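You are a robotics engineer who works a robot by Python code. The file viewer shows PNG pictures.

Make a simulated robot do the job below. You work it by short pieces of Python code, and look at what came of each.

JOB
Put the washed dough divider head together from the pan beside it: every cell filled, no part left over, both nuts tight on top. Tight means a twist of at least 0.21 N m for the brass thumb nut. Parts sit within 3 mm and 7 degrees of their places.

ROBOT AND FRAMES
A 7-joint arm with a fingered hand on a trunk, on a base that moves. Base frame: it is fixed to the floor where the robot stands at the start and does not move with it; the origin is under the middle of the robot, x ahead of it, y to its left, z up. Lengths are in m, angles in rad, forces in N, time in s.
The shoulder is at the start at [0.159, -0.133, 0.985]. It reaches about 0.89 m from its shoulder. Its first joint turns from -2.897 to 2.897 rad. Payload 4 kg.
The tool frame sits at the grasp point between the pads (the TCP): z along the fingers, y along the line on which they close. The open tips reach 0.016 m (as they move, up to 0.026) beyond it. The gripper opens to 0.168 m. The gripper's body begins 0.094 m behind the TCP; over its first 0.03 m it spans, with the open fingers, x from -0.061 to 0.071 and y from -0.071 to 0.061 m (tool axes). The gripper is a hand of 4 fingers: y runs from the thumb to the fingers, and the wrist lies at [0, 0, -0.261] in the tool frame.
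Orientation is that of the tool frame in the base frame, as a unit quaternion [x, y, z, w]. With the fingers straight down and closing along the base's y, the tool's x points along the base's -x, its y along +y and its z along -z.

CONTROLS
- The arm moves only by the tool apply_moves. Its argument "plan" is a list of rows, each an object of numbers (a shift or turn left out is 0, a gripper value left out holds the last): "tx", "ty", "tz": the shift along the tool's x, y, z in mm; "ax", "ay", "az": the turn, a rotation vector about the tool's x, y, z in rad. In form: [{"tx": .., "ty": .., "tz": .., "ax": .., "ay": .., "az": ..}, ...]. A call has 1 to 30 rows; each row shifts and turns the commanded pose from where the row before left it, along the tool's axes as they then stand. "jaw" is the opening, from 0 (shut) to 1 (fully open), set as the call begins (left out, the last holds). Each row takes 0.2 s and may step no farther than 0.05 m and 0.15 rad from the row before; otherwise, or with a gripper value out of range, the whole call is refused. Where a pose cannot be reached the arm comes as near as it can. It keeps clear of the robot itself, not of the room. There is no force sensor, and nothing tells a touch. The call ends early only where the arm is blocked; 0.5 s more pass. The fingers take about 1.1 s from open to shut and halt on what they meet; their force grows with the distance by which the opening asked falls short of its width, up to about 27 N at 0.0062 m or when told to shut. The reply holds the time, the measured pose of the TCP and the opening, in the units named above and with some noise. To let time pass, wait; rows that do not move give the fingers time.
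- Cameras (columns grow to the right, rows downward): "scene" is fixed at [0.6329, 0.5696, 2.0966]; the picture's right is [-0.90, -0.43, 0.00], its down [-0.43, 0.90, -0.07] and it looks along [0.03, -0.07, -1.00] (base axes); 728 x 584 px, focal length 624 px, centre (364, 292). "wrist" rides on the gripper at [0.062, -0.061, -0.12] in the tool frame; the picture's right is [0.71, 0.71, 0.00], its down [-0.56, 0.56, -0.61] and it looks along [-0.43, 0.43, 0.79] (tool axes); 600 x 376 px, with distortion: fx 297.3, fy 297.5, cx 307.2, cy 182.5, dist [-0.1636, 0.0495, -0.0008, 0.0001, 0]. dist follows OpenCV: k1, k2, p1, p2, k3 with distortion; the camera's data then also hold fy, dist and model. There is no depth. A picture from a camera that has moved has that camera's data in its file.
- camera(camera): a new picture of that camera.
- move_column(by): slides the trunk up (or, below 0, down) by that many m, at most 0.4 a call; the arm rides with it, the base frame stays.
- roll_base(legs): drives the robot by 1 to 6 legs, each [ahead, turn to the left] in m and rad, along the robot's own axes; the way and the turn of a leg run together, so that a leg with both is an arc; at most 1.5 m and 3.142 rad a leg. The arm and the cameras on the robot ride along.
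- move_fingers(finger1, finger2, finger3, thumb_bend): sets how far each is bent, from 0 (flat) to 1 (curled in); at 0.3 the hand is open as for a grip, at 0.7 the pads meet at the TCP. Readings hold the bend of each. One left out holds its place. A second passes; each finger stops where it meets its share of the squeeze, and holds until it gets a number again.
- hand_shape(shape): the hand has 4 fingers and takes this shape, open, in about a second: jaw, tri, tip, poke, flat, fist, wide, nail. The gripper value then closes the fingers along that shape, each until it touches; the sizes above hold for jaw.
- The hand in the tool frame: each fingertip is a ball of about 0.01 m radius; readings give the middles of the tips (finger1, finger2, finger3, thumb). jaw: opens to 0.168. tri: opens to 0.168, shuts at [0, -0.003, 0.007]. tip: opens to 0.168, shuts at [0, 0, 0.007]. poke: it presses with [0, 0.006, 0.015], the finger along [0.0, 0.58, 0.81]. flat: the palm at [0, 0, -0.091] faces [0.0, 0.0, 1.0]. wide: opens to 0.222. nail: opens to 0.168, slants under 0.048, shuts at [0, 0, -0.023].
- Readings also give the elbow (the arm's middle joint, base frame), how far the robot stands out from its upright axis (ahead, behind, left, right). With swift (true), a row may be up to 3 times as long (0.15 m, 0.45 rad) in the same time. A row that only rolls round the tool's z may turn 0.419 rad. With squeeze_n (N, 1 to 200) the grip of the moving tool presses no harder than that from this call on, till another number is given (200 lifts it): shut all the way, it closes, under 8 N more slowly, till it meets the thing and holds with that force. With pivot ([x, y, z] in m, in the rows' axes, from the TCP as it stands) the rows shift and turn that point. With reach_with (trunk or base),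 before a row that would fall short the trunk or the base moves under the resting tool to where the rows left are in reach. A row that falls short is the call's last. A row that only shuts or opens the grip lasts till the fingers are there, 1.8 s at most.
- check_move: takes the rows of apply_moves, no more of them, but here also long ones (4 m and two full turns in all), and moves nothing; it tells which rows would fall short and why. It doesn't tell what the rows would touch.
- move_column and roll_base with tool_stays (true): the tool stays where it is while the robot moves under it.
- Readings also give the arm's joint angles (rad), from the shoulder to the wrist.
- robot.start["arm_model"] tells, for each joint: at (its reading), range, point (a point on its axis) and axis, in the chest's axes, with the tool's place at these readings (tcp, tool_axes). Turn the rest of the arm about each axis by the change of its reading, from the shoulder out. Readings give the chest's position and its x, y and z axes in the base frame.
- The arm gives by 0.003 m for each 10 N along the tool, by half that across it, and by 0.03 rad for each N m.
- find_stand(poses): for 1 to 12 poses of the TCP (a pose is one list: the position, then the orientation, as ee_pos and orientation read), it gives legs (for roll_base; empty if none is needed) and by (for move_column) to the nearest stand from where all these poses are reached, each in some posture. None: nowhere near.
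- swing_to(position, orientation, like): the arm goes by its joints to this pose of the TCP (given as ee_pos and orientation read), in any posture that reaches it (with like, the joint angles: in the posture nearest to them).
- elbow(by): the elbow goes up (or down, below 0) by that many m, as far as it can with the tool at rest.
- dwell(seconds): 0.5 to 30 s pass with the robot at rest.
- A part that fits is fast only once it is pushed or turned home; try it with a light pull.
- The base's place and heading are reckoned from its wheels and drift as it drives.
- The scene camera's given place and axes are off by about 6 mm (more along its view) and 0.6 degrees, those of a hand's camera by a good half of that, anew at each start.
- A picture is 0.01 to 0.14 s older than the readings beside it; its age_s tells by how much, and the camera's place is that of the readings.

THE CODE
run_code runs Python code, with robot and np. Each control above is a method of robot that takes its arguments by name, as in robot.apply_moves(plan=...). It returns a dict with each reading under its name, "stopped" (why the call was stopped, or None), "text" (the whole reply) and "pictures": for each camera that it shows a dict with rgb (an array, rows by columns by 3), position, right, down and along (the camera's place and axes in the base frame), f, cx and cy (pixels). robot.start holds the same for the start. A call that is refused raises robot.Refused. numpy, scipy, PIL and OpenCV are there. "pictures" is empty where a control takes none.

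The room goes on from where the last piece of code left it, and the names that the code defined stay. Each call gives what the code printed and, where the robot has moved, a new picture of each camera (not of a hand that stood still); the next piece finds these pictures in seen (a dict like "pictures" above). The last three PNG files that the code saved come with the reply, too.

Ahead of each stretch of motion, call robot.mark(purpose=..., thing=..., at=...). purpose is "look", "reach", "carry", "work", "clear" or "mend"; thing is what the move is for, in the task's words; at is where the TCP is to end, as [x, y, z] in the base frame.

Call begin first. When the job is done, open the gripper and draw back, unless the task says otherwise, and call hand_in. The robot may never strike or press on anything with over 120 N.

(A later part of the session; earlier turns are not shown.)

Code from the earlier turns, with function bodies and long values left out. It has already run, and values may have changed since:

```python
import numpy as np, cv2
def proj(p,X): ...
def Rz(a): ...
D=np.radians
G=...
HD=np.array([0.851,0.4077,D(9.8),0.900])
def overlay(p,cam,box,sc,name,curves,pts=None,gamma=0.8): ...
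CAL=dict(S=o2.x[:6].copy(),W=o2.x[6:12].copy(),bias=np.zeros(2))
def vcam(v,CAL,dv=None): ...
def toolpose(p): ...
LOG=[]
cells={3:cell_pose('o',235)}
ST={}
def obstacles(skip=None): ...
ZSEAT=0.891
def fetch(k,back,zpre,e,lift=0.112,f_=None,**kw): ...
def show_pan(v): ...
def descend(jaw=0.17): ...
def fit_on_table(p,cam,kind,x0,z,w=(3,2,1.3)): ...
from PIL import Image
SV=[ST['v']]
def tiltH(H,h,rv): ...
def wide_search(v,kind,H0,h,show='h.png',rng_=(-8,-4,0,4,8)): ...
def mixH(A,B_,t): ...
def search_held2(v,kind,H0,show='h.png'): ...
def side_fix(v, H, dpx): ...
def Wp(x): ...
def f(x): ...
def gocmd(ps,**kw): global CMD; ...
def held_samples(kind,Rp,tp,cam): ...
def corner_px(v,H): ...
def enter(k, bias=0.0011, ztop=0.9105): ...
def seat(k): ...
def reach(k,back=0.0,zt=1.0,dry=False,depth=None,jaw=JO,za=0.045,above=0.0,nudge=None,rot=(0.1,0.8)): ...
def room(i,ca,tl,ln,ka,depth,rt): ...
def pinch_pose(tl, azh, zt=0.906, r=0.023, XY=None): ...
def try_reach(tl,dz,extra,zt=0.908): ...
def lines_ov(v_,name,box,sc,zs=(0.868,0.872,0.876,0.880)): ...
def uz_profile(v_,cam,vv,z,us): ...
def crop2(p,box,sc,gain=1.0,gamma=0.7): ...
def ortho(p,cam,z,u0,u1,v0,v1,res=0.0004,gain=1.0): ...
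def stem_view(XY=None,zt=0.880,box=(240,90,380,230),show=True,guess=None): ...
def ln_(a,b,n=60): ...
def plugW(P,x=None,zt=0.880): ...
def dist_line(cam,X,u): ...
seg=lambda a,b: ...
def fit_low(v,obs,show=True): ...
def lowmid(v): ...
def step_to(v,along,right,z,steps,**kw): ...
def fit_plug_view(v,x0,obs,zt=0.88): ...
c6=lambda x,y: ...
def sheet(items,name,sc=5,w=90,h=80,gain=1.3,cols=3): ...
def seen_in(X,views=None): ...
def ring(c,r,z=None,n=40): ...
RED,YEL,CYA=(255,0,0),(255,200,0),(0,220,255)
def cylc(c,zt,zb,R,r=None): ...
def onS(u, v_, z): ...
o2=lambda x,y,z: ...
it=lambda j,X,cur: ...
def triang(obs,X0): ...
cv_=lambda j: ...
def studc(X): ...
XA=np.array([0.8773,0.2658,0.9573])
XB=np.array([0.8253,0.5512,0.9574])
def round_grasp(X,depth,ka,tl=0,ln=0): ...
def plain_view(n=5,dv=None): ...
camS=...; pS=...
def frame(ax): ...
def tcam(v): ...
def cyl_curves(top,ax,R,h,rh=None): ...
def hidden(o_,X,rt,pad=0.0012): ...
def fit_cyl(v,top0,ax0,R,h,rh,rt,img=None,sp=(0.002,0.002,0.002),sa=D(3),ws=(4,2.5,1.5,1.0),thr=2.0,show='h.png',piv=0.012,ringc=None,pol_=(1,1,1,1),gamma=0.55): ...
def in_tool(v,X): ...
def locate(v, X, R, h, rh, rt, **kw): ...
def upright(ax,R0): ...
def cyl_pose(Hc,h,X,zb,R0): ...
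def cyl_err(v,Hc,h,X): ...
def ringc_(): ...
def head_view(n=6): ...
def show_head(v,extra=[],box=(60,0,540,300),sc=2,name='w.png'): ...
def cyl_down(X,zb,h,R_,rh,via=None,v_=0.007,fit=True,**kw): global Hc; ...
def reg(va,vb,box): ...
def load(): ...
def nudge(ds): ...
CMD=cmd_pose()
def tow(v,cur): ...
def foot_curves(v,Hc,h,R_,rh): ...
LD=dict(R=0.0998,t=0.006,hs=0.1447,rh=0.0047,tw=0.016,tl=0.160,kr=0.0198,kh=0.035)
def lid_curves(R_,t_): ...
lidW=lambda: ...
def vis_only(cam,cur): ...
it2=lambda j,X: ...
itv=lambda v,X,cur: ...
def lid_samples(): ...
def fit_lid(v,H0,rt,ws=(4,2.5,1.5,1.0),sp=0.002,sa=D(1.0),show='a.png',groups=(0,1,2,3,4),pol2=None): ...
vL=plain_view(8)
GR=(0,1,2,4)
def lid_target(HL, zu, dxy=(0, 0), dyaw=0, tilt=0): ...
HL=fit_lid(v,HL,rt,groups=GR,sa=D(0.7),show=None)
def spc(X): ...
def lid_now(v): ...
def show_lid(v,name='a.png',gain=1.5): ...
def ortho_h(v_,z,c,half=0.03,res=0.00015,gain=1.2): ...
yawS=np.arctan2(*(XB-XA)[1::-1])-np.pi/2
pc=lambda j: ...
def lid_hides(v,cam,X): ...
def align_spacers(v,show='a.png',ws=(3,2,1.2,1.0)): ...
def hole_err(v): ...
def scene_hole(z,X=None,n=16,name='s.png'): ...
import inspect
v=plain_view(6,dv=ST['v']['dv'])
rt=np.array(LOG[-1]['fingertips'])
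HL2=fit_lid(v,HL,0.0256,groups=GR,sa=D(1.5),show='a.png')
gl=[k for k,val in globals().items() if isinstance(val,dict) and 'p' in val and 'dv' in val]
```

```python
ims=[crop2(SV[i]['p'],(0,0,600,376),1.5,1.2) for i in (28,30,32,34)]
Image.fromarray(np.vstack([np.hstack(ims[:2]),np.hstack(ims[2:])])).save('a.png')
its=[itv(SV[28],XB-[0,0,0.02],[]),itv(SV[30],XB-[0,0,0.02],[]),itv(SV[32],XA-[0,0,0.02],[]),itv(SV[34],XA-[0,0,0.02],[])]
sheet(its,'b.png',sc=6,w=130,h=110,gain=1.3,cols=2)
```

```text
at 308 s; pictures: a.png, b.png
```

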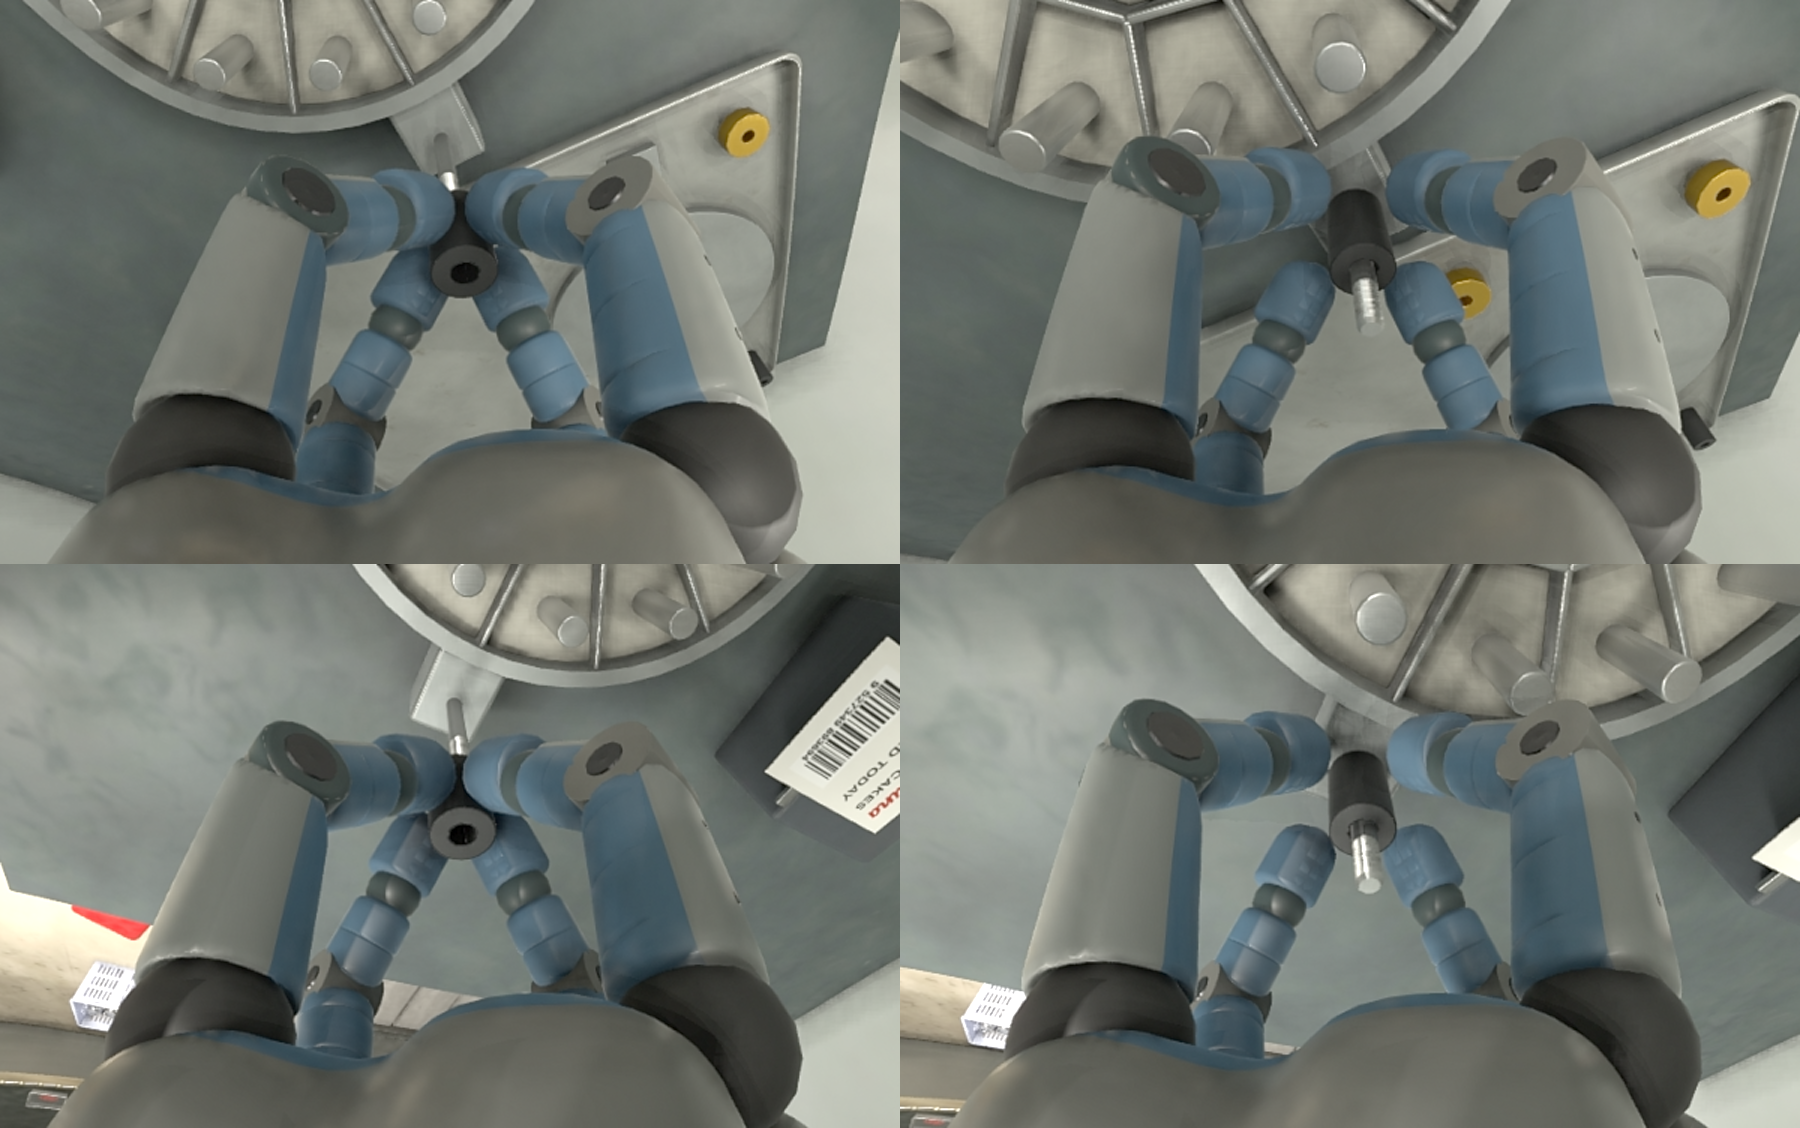

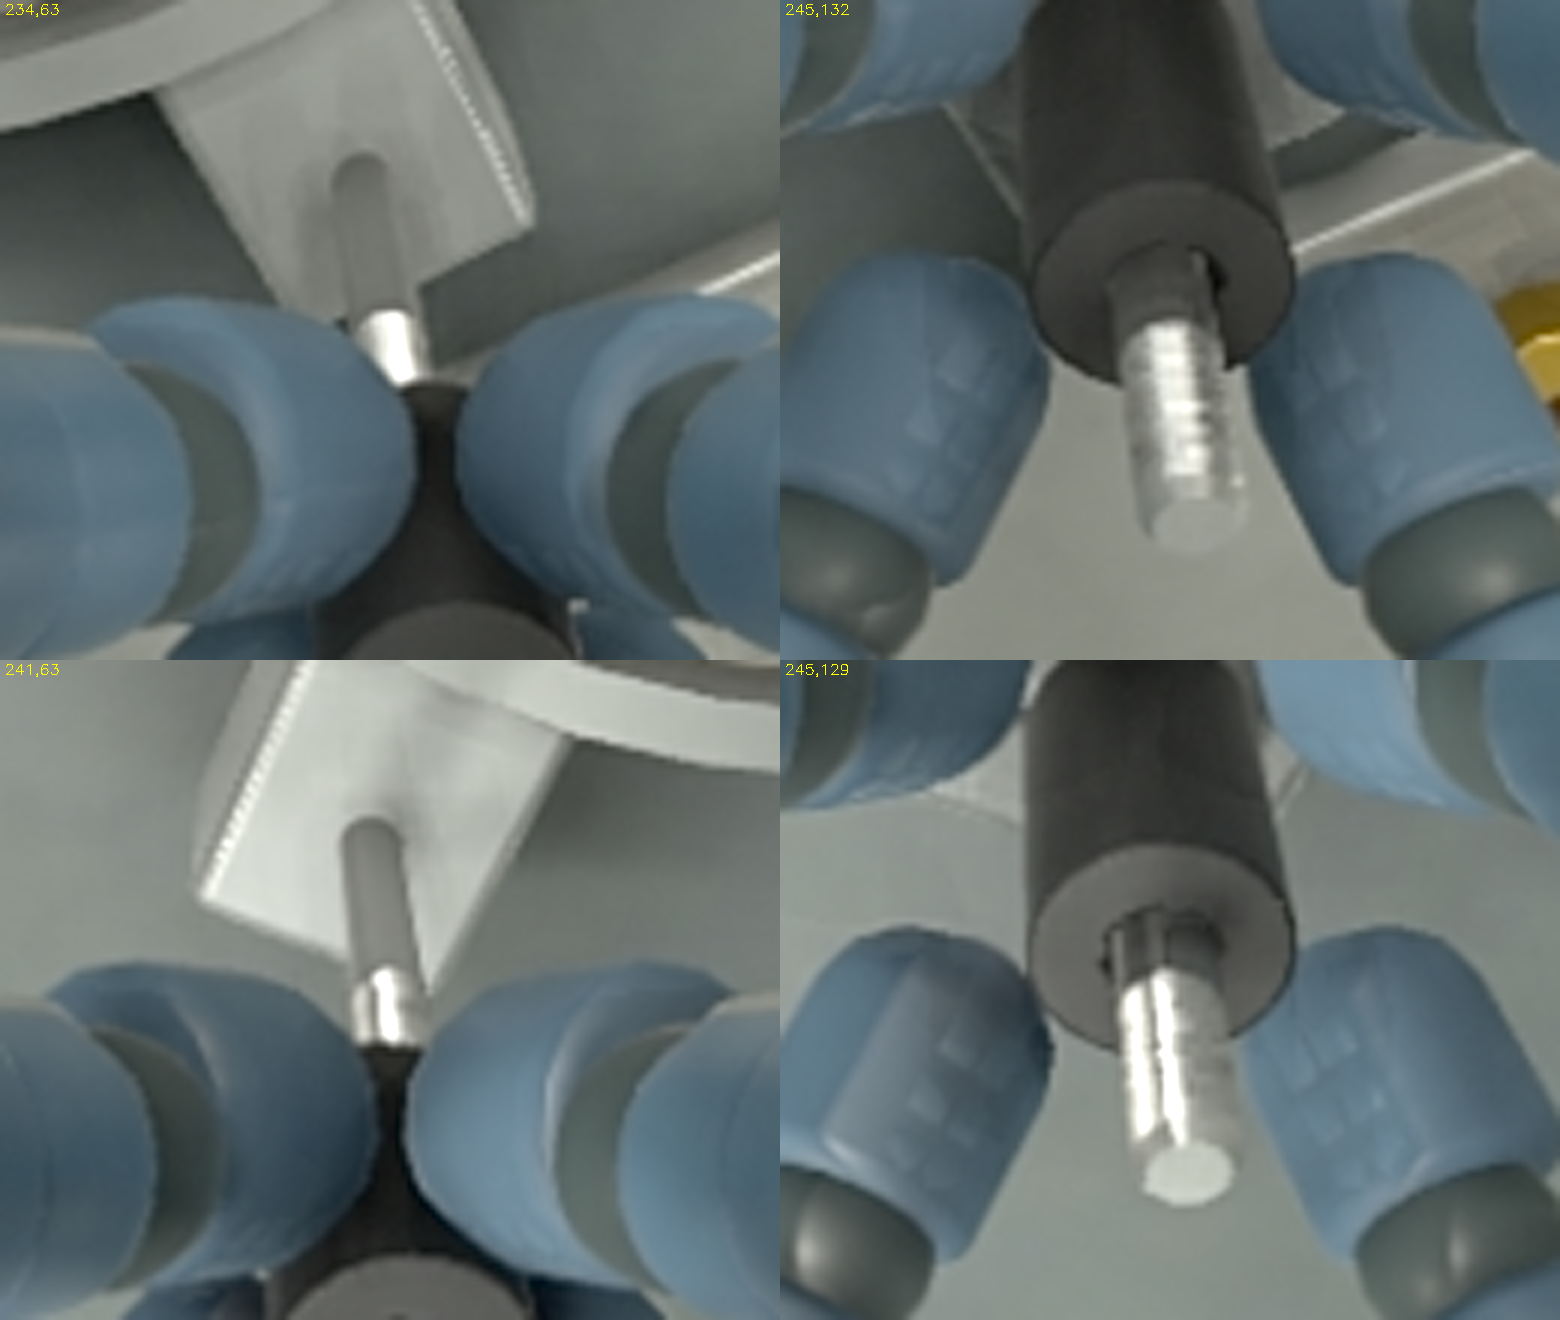

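```python
print(ST['Hpan'])
print(len(cells),type(cells[0]), cells[0] if not isinstance(cells[0],dict) else {k:np.shape(x) for k,x in cells[0].items()})
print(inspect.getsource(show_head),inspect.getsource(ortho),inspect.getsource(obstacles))
u=proj(camS,np.r_[HD[:2],0.92])[0];print(u)
x0,y0=int(u[0])-85,int(u[1])-85
Image.fromarray(crop2(pS,(x0,y0,x0+170,y0+170),7,1.1)).save('a.png')
ims=[crop2(SV[i]['p'],(0,0,600,376),1.5,1.2) for i in (24,26,20,18)]
Image.fromarray(np.vstack([np.hstack(ims[:2]),np.hstack(ims[2:])])).save('b.png')
```

```text
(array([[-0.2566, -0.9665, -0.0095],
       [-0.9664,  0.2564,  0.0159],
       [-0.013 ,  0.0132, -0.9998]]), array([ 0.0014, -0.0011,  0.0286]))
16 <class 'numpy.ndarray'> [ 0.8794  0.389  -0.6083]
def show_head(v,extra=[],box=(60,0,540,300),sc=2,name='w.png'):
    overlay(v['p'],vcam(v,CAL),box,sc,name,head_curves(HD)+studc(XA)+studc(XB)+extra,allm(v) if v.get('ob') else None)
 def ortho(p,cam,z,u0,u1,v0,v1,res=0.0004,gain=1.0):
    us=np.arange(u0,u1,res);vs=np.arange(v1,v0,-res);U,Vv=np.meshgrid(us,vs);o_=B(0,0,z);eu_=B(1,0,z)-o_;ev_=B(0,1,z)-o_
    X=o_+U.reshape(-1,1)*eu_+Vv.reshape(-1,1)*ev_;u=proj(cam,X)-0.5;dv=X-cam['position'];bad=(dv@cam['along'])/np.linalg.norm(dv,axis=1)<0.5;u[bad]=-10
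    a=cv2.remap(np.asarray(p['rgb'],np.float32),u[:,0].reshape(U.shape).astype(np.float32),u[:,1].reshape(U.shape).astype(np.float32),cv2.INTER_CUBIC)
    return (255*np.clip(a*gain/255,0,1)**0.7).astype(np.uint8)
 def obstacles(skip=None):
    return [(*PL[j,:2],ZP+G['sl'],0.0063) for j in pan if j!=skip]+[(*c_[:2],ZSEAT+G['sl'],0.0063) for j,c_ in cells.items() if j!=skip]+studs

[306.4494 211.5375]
at 308 s; pictures: a.png, b.png
```

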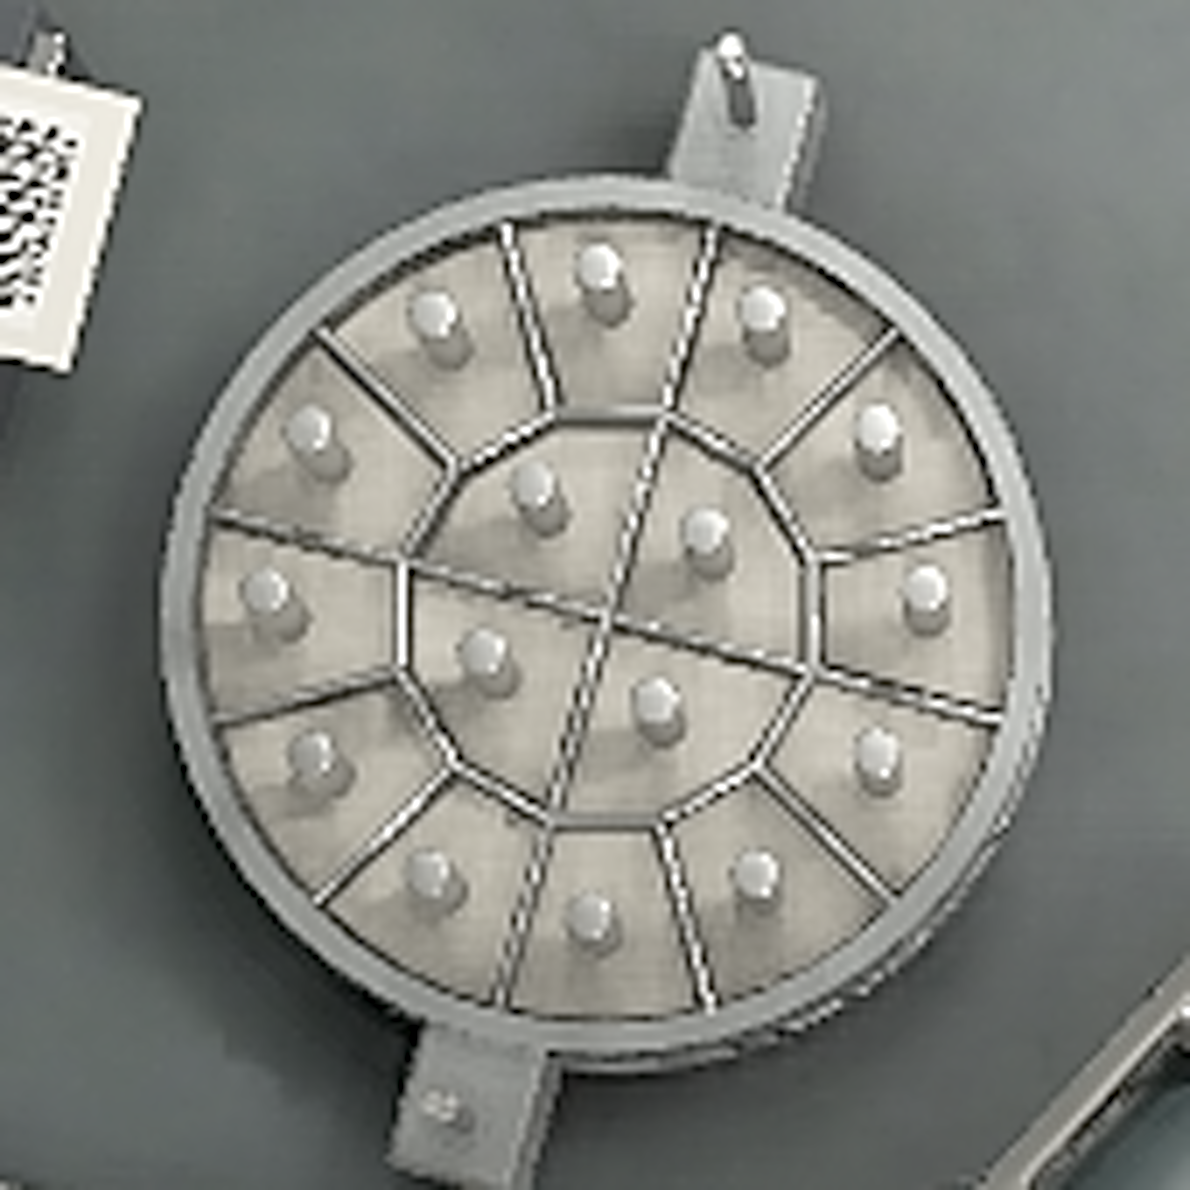

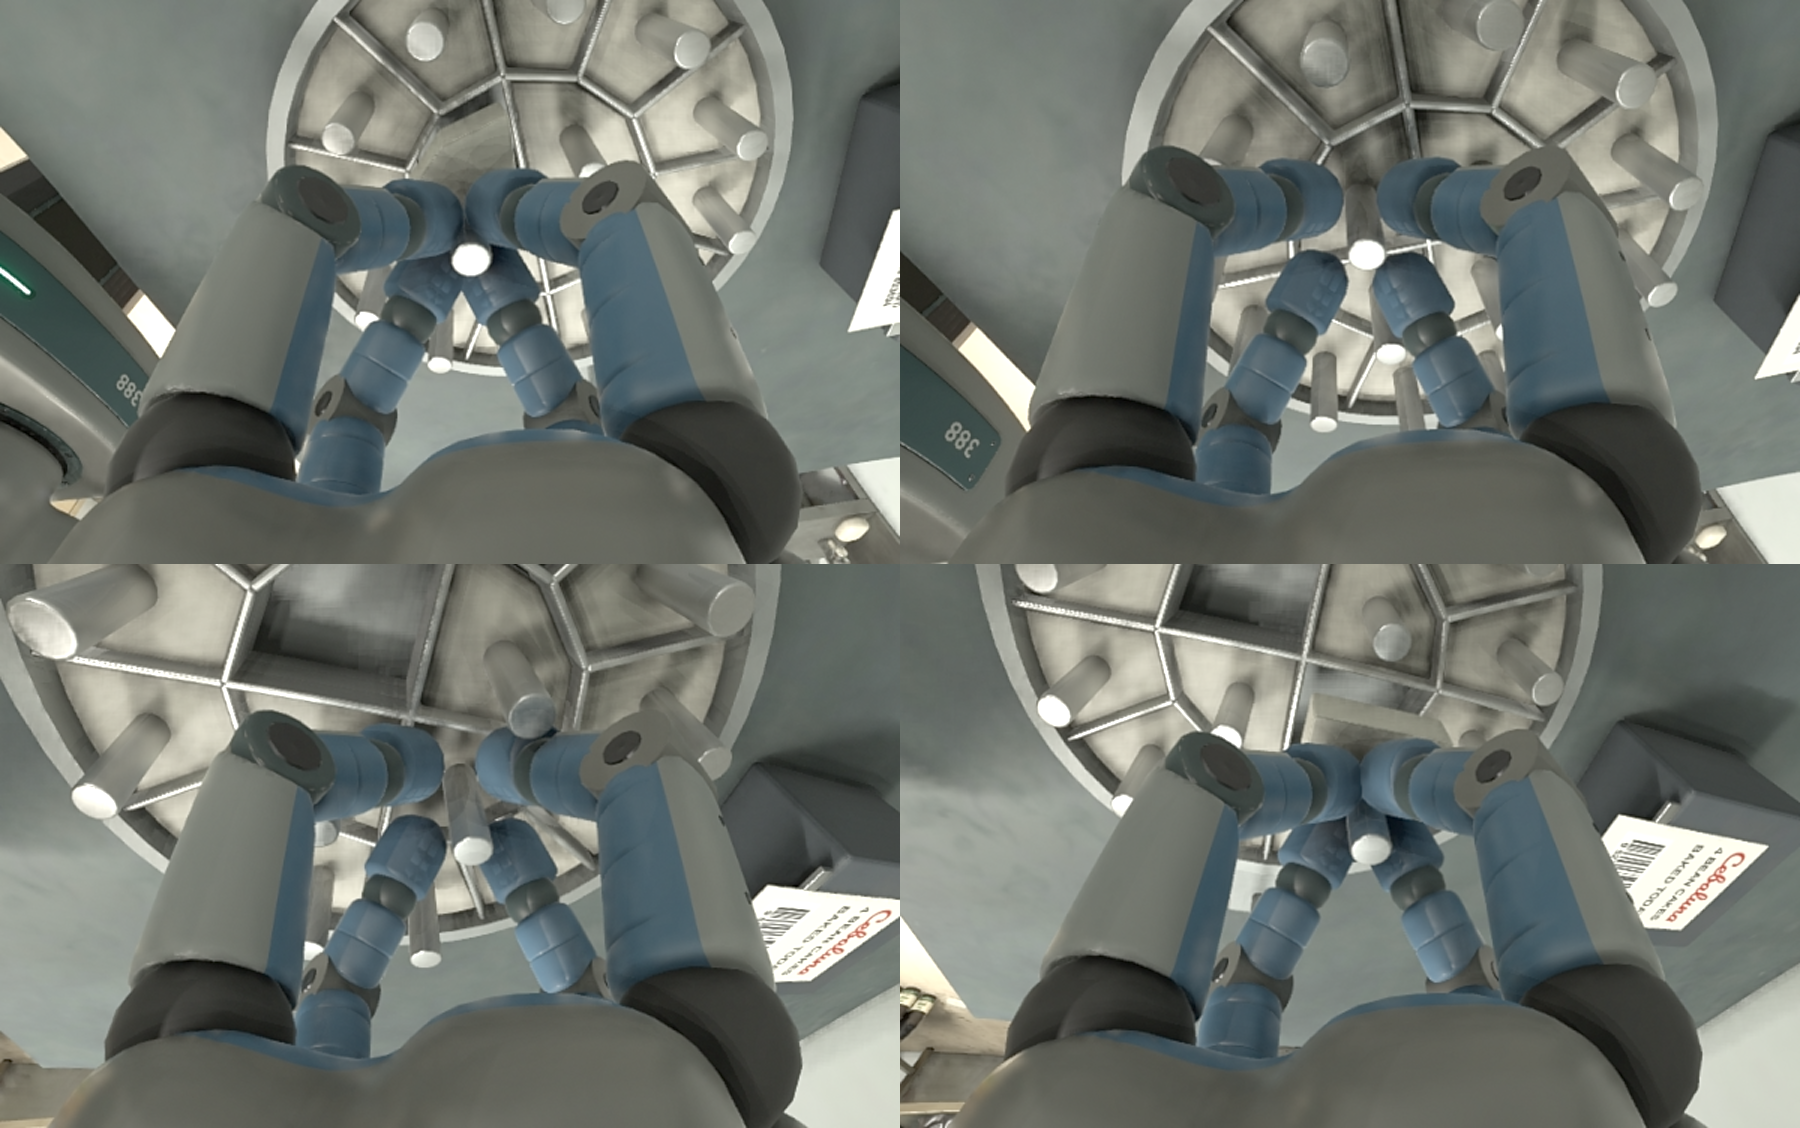

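```python
print(ZSEAT,G)
cur=[(ring(c_,0.0063,ZSEAT+G['sl']),RED) for c_ in cells.values()]+[(ring(c_,0.0063,0.9425),CYA) for c_ in cells.values()]
overlay(pS,camS,(x0,y0,x0+170,y0+170),7,'a.png',cur)
ims=[]
for i in (26,30,28,34):
    overlay(SV[i]['p'],vcam(SV[i],CAL),(0,0,600,300),1.5,'t.png',cur);ims.append(np.array(Image.open('t.png')))
import os;os.remove('t.png')
Image.fromarray(np.vstack([np.hstack(ims[:2]),np.hstack(ims[2:])])).save('b.png')
```

```text
0.891 {'Ap': np.float64(0.056916089420724396), 'go': 0.0026, 'gi': 0.0026, 'Ro': np.float64(0.11231683900556903), 'rso': 0.0877, 'rsi': 0.0344, 'th': 0.02, 'sl': 0.04, 'sr': 0.0063, 'Rin': np.float64(0.11370758236362549), 'Rout': np.float64(0.12172557461026103), 'zr': np.float64(0.004983947179821172), 'tv': 0.019}
at 308 s; pictures: a.png, b.png
```

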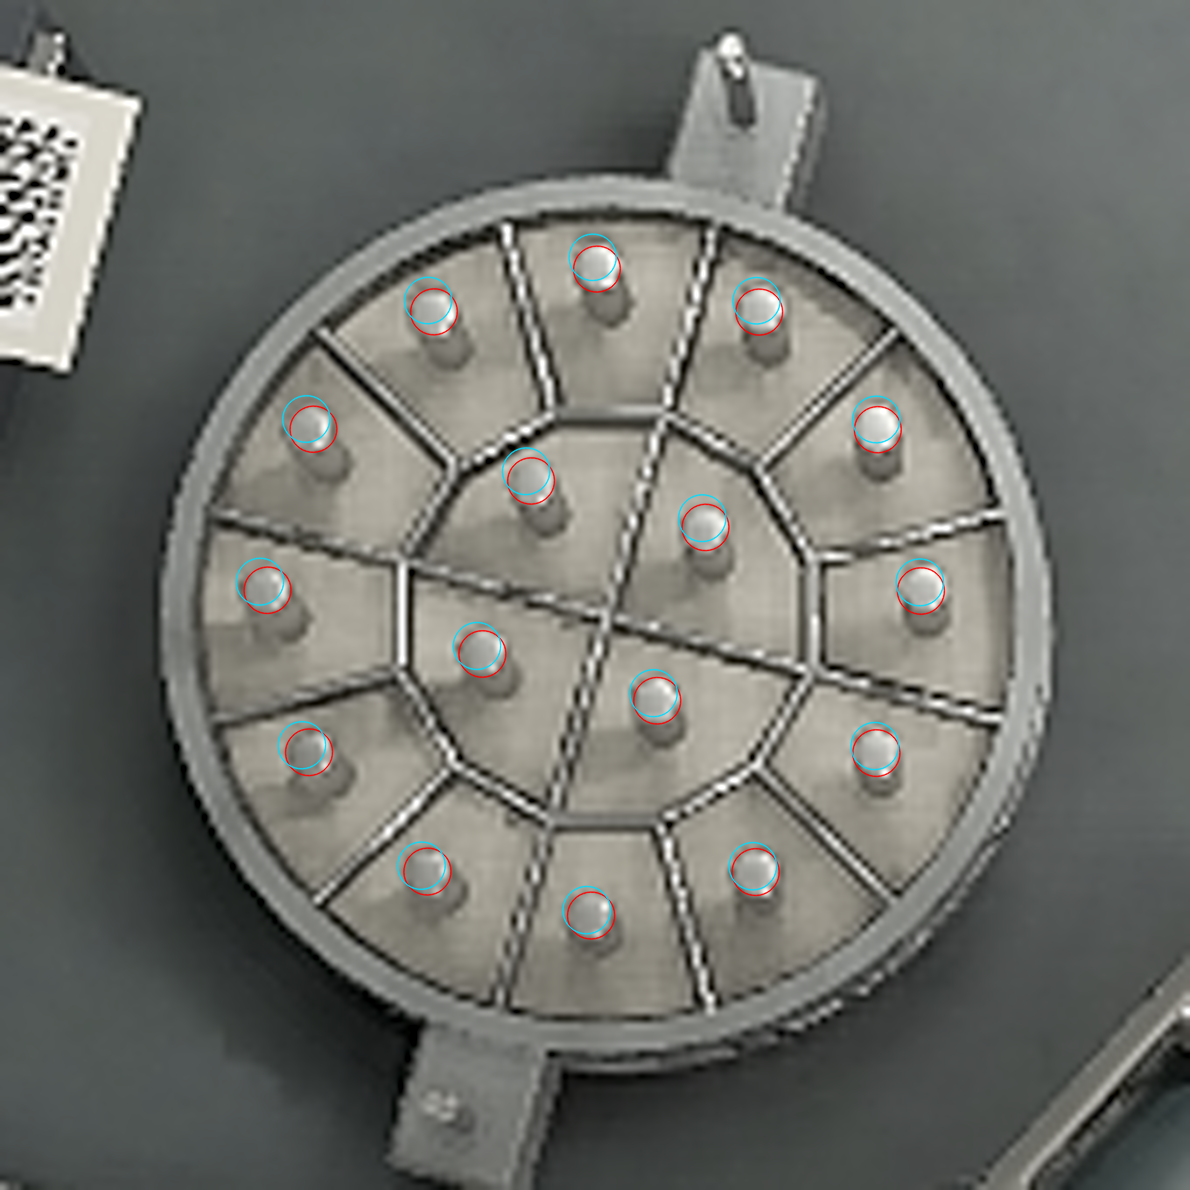

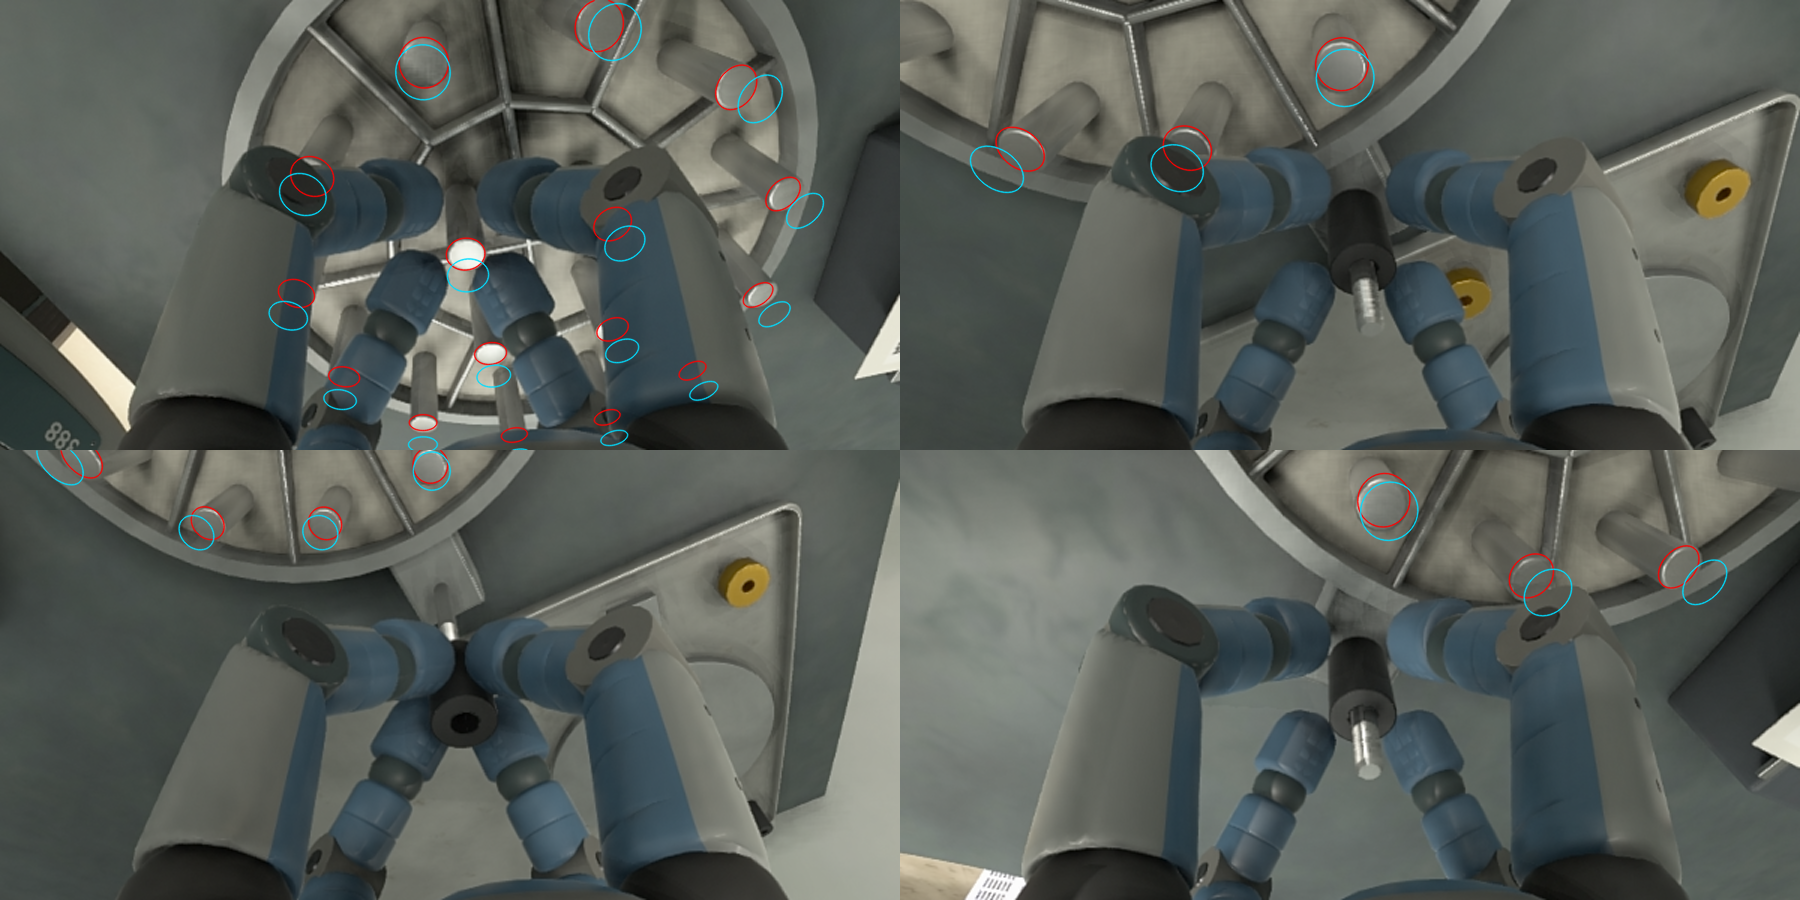

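```python
ims=[crop2(SV[35]['p'],(0,0,600,376),1.5,1.2),crop2(vL['p'],(0,0,600,376),1.5,1.2),crop2(SV[36]['p'],(0,0,600,376),1.5,1.2),crop2(SV[31]['p'],(0,0,600,376),1.5,1.2)]
Image.fromarray(np.vstack([np.hstack(ims[:2]),np.hstack(ims[2:])])).save('a.png')
ims=[crop2(SV[28]['p'],(340,70,540,270),4,1.2),crop2(SV[30]['p'],(380,120,580,320),4,1.2)]
Image.fromarray(np.hstack(ims)).save('b.png')
HLo=HL;HL=HL2;hole_err(v);HL=HLo
```

```text
hole - stud (across, along, up) mm  A [  0.35  -0.43 -14.97]  B [ -0.25  -0.53 -14.86]  roll deg 0.70
at 308 s; pictures: a.png, b.png
```

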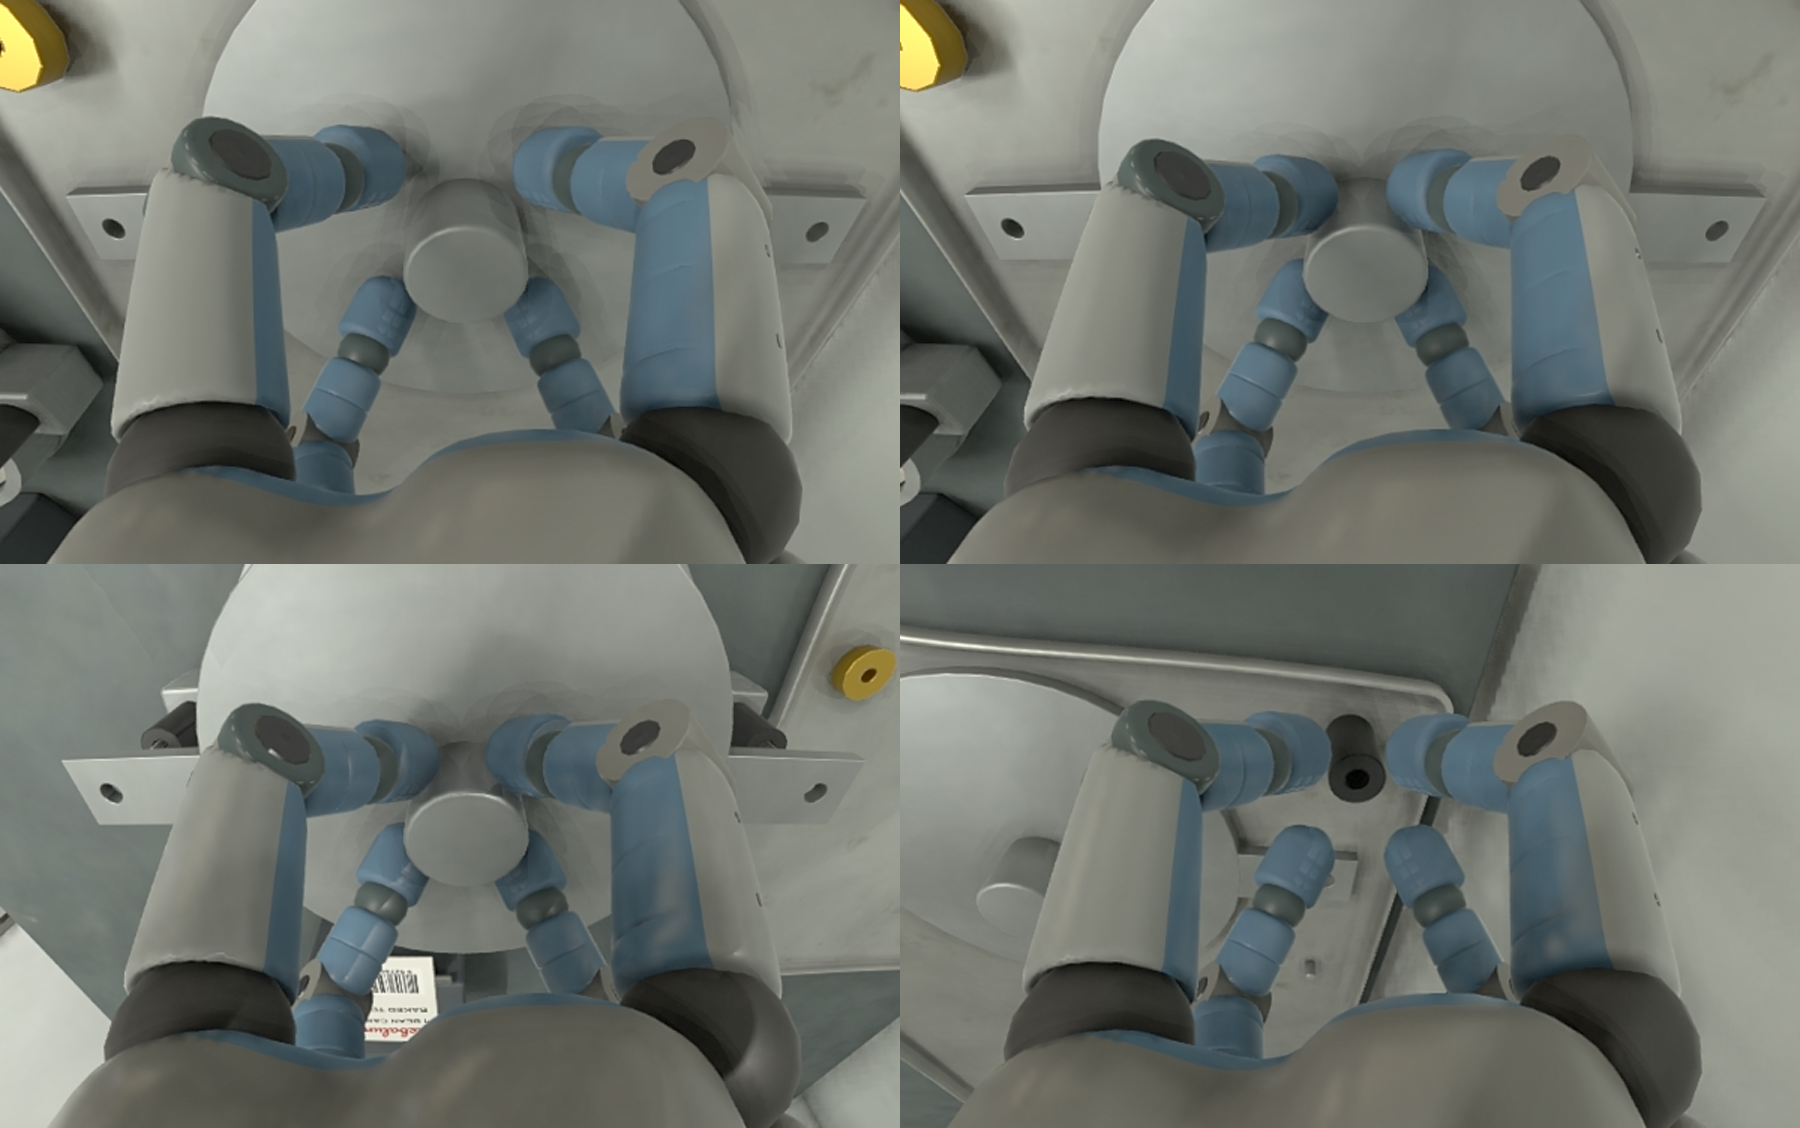

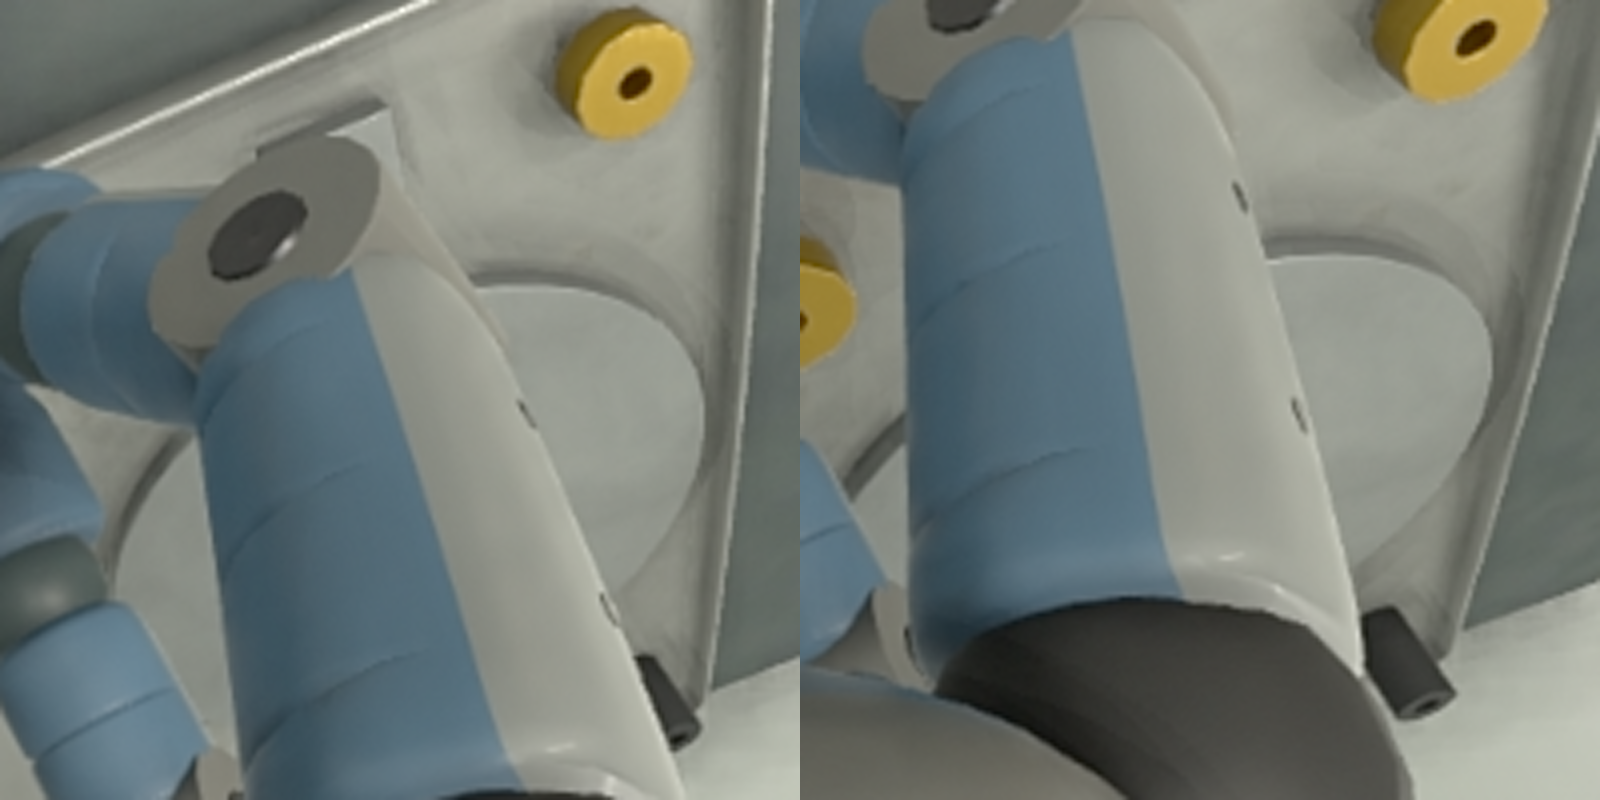

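```python
v=plain_view(24,dv=ST['vstop']['dv']);align_spacers(v,show=None)
HL2=fit_lid(v,HL2,0.0256,groups=GR,sa=D(1.5),show=None)
HLo=HL;HL=HL2;hole_err(v)
Rl,tl_=lid_now(v);HL=HLo
cam=vcam(v,CAL)
its=[]
for X,s_ in ((XA,-1),(XB,1)):
    h_=tl_+Rl@[0,s_*LD['hs'],0]
    its.append(itv(v,X-[0,0,0.005],[]))
for X,s_ in ((XA,-1),(XB,1)):
    h_=tl_+Rl@[0,s_*LD['hs'],0]
    its.append(itv(v,X-[0,0,0.005],[(ring(h_,0.0047,h_[2]),(0,255,0)),(ring(X,0.004,h_[2]),RED),(ring(X,0.004,X[2]-0.0012),CYA),(ring(X,0.0028,X[2]),RED)]))
sheet(its,'a.png',sc=18,w=40,h=36,gain=1.2,cols=2)
scene_hole(0.9487,n=24,name='b.png')
```

```text
n 68 mad 0.05 dv [ 1.6  1.   0.1  0.1 -0.4  0.2] sd [0.28 0.46 0.16 1.42 1.45 0.68]
lid n [15, 16, 37, 0, 33] res [-0.03, -0.24, -0.13, None, 0.16] dx [ 0.   -0.   -0.01] [ 0.01  0.02 -0.  ] sd [0.08 0.07 0.11] [0.05 0.29 0.04]
hole - stud (across, along, up) mm  A [  0.35  -0.43 -15.  ]  B [ -0.25  -0.53 -14.86]  roll deg 0.73
scene: hole - stud mm [-1.91 -2.03] r 0.0038 19
at 308 s; pictures: a.png, b.png
```

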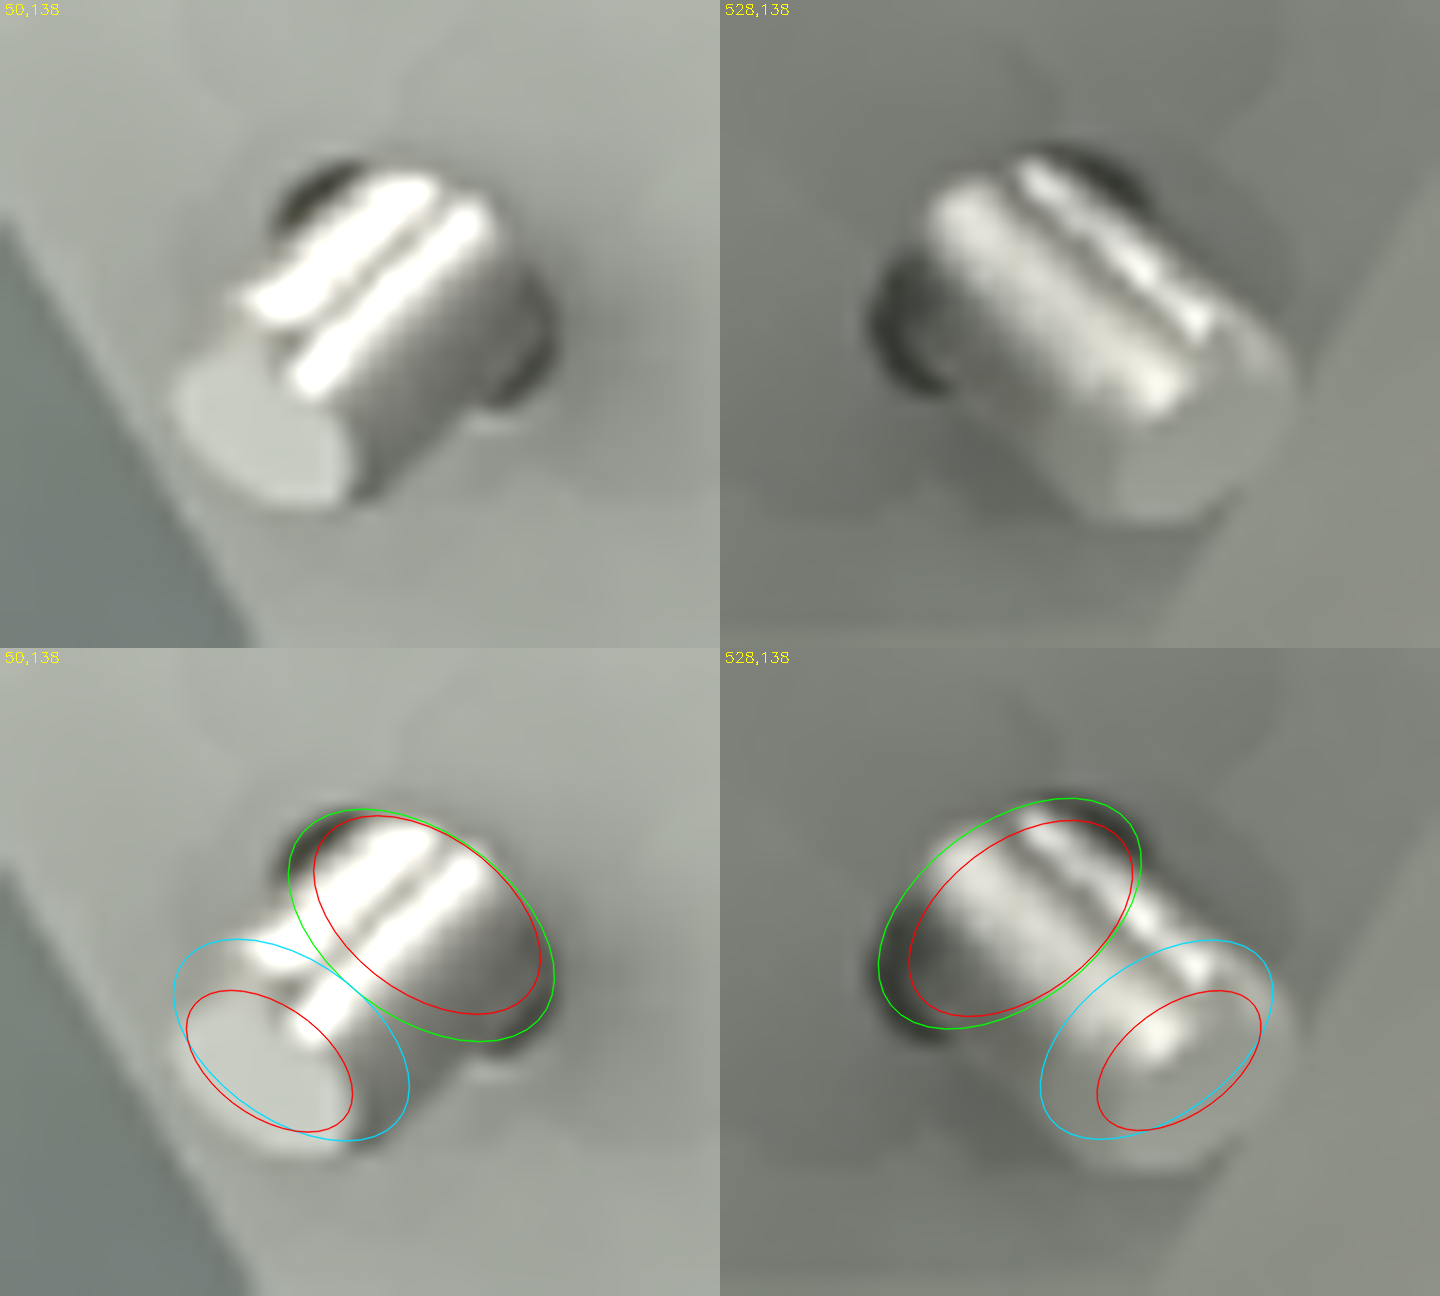

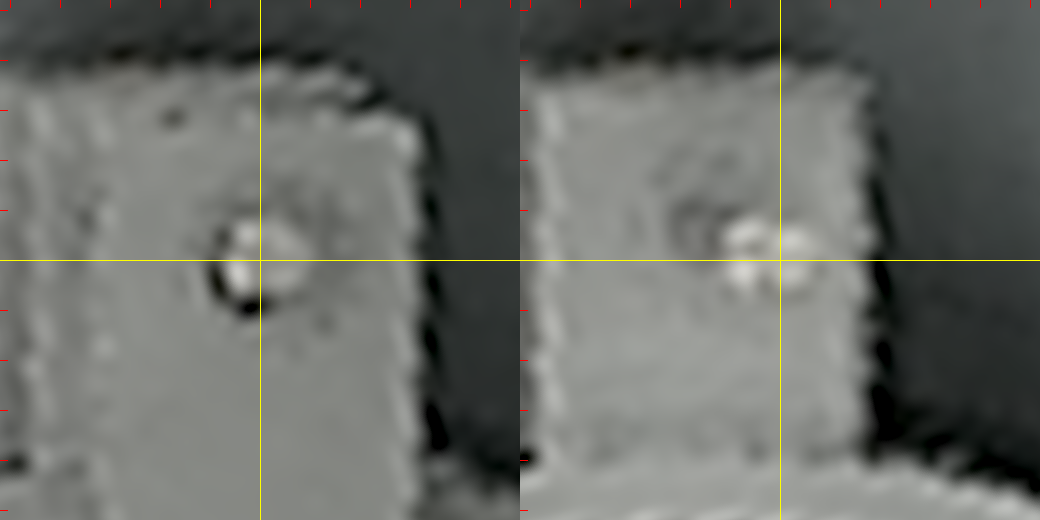

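```python
ST['v']=v
robot.mark(purpose='mend',thing='lid',at=[0.8505,0.4055,0.967])
p0,R0=CMD;ev=Rz(yawS)[:,1];R1=Rz(-0.002)@R0
ps=[(p0+[0,0,0.005],R0),(p0+[0,0,0.0085]+ev*0.0002,R1),(p0+[0,0,0.009]+ev*0.0009,R1),(p0+[0,0,0.008]+ev*0.0011,R1),(p0+[0,0,0.0065]+ev*0.0011,R1),(p0+[0,0,0.005]+ev*0.0011,R1)]
gocmd(ps);print(load())
v=plain_view(8,dv=ST['v']['dv']);align_spacers(v,show=None)
HL2=fit_lid(v,HL2,0.0256,groups=GR,sa=D(1.5),show=None)
HLo=HL;HL=HL2;hole_err(v)
def stud_zoom(v,name='a.png',sc=14,w=52,h=46):
    sheet([itv(v,X-[0,0,0.007],[]) for X in (XA,XB)],name,sc=sc,w=w,h=h,gain=1.2,cols=2)
stud_zoom(v)
```

```text
rows 6 t 310.0 stopped None ee-cmd [ 0.  -1.5  5.2] w 0.0353 q [0.969, -1.491, 0.302, 1.812, -0.012, 1.023, -0.26] chest z 1.1085 
[-0.0003 -0.0004]
n 66 mad 0.07 dv [ 1.6  0.7  0.1  0.  -0.4  0.9] sd [0.28 0.46 0.17 1.42 1.46 0.68]
lid n [13, 16, 38, 0, 34] res [-0.0, -0.15, -0.11, None, 0.22] dx [ 0.06 -0.07 -0.25] [0.17 0.04 0.06] sd [0.08 0.07 0.1 ] [0.05 0.28 0.05]
hole - stud (across, along, up) mm  A [ -0.08  -0.17 -14.8 ]  B [ -0.34  -0.27 -14.95]  roll deg 0.98
at 310 s; pictures: scene, wrist, a.png
```

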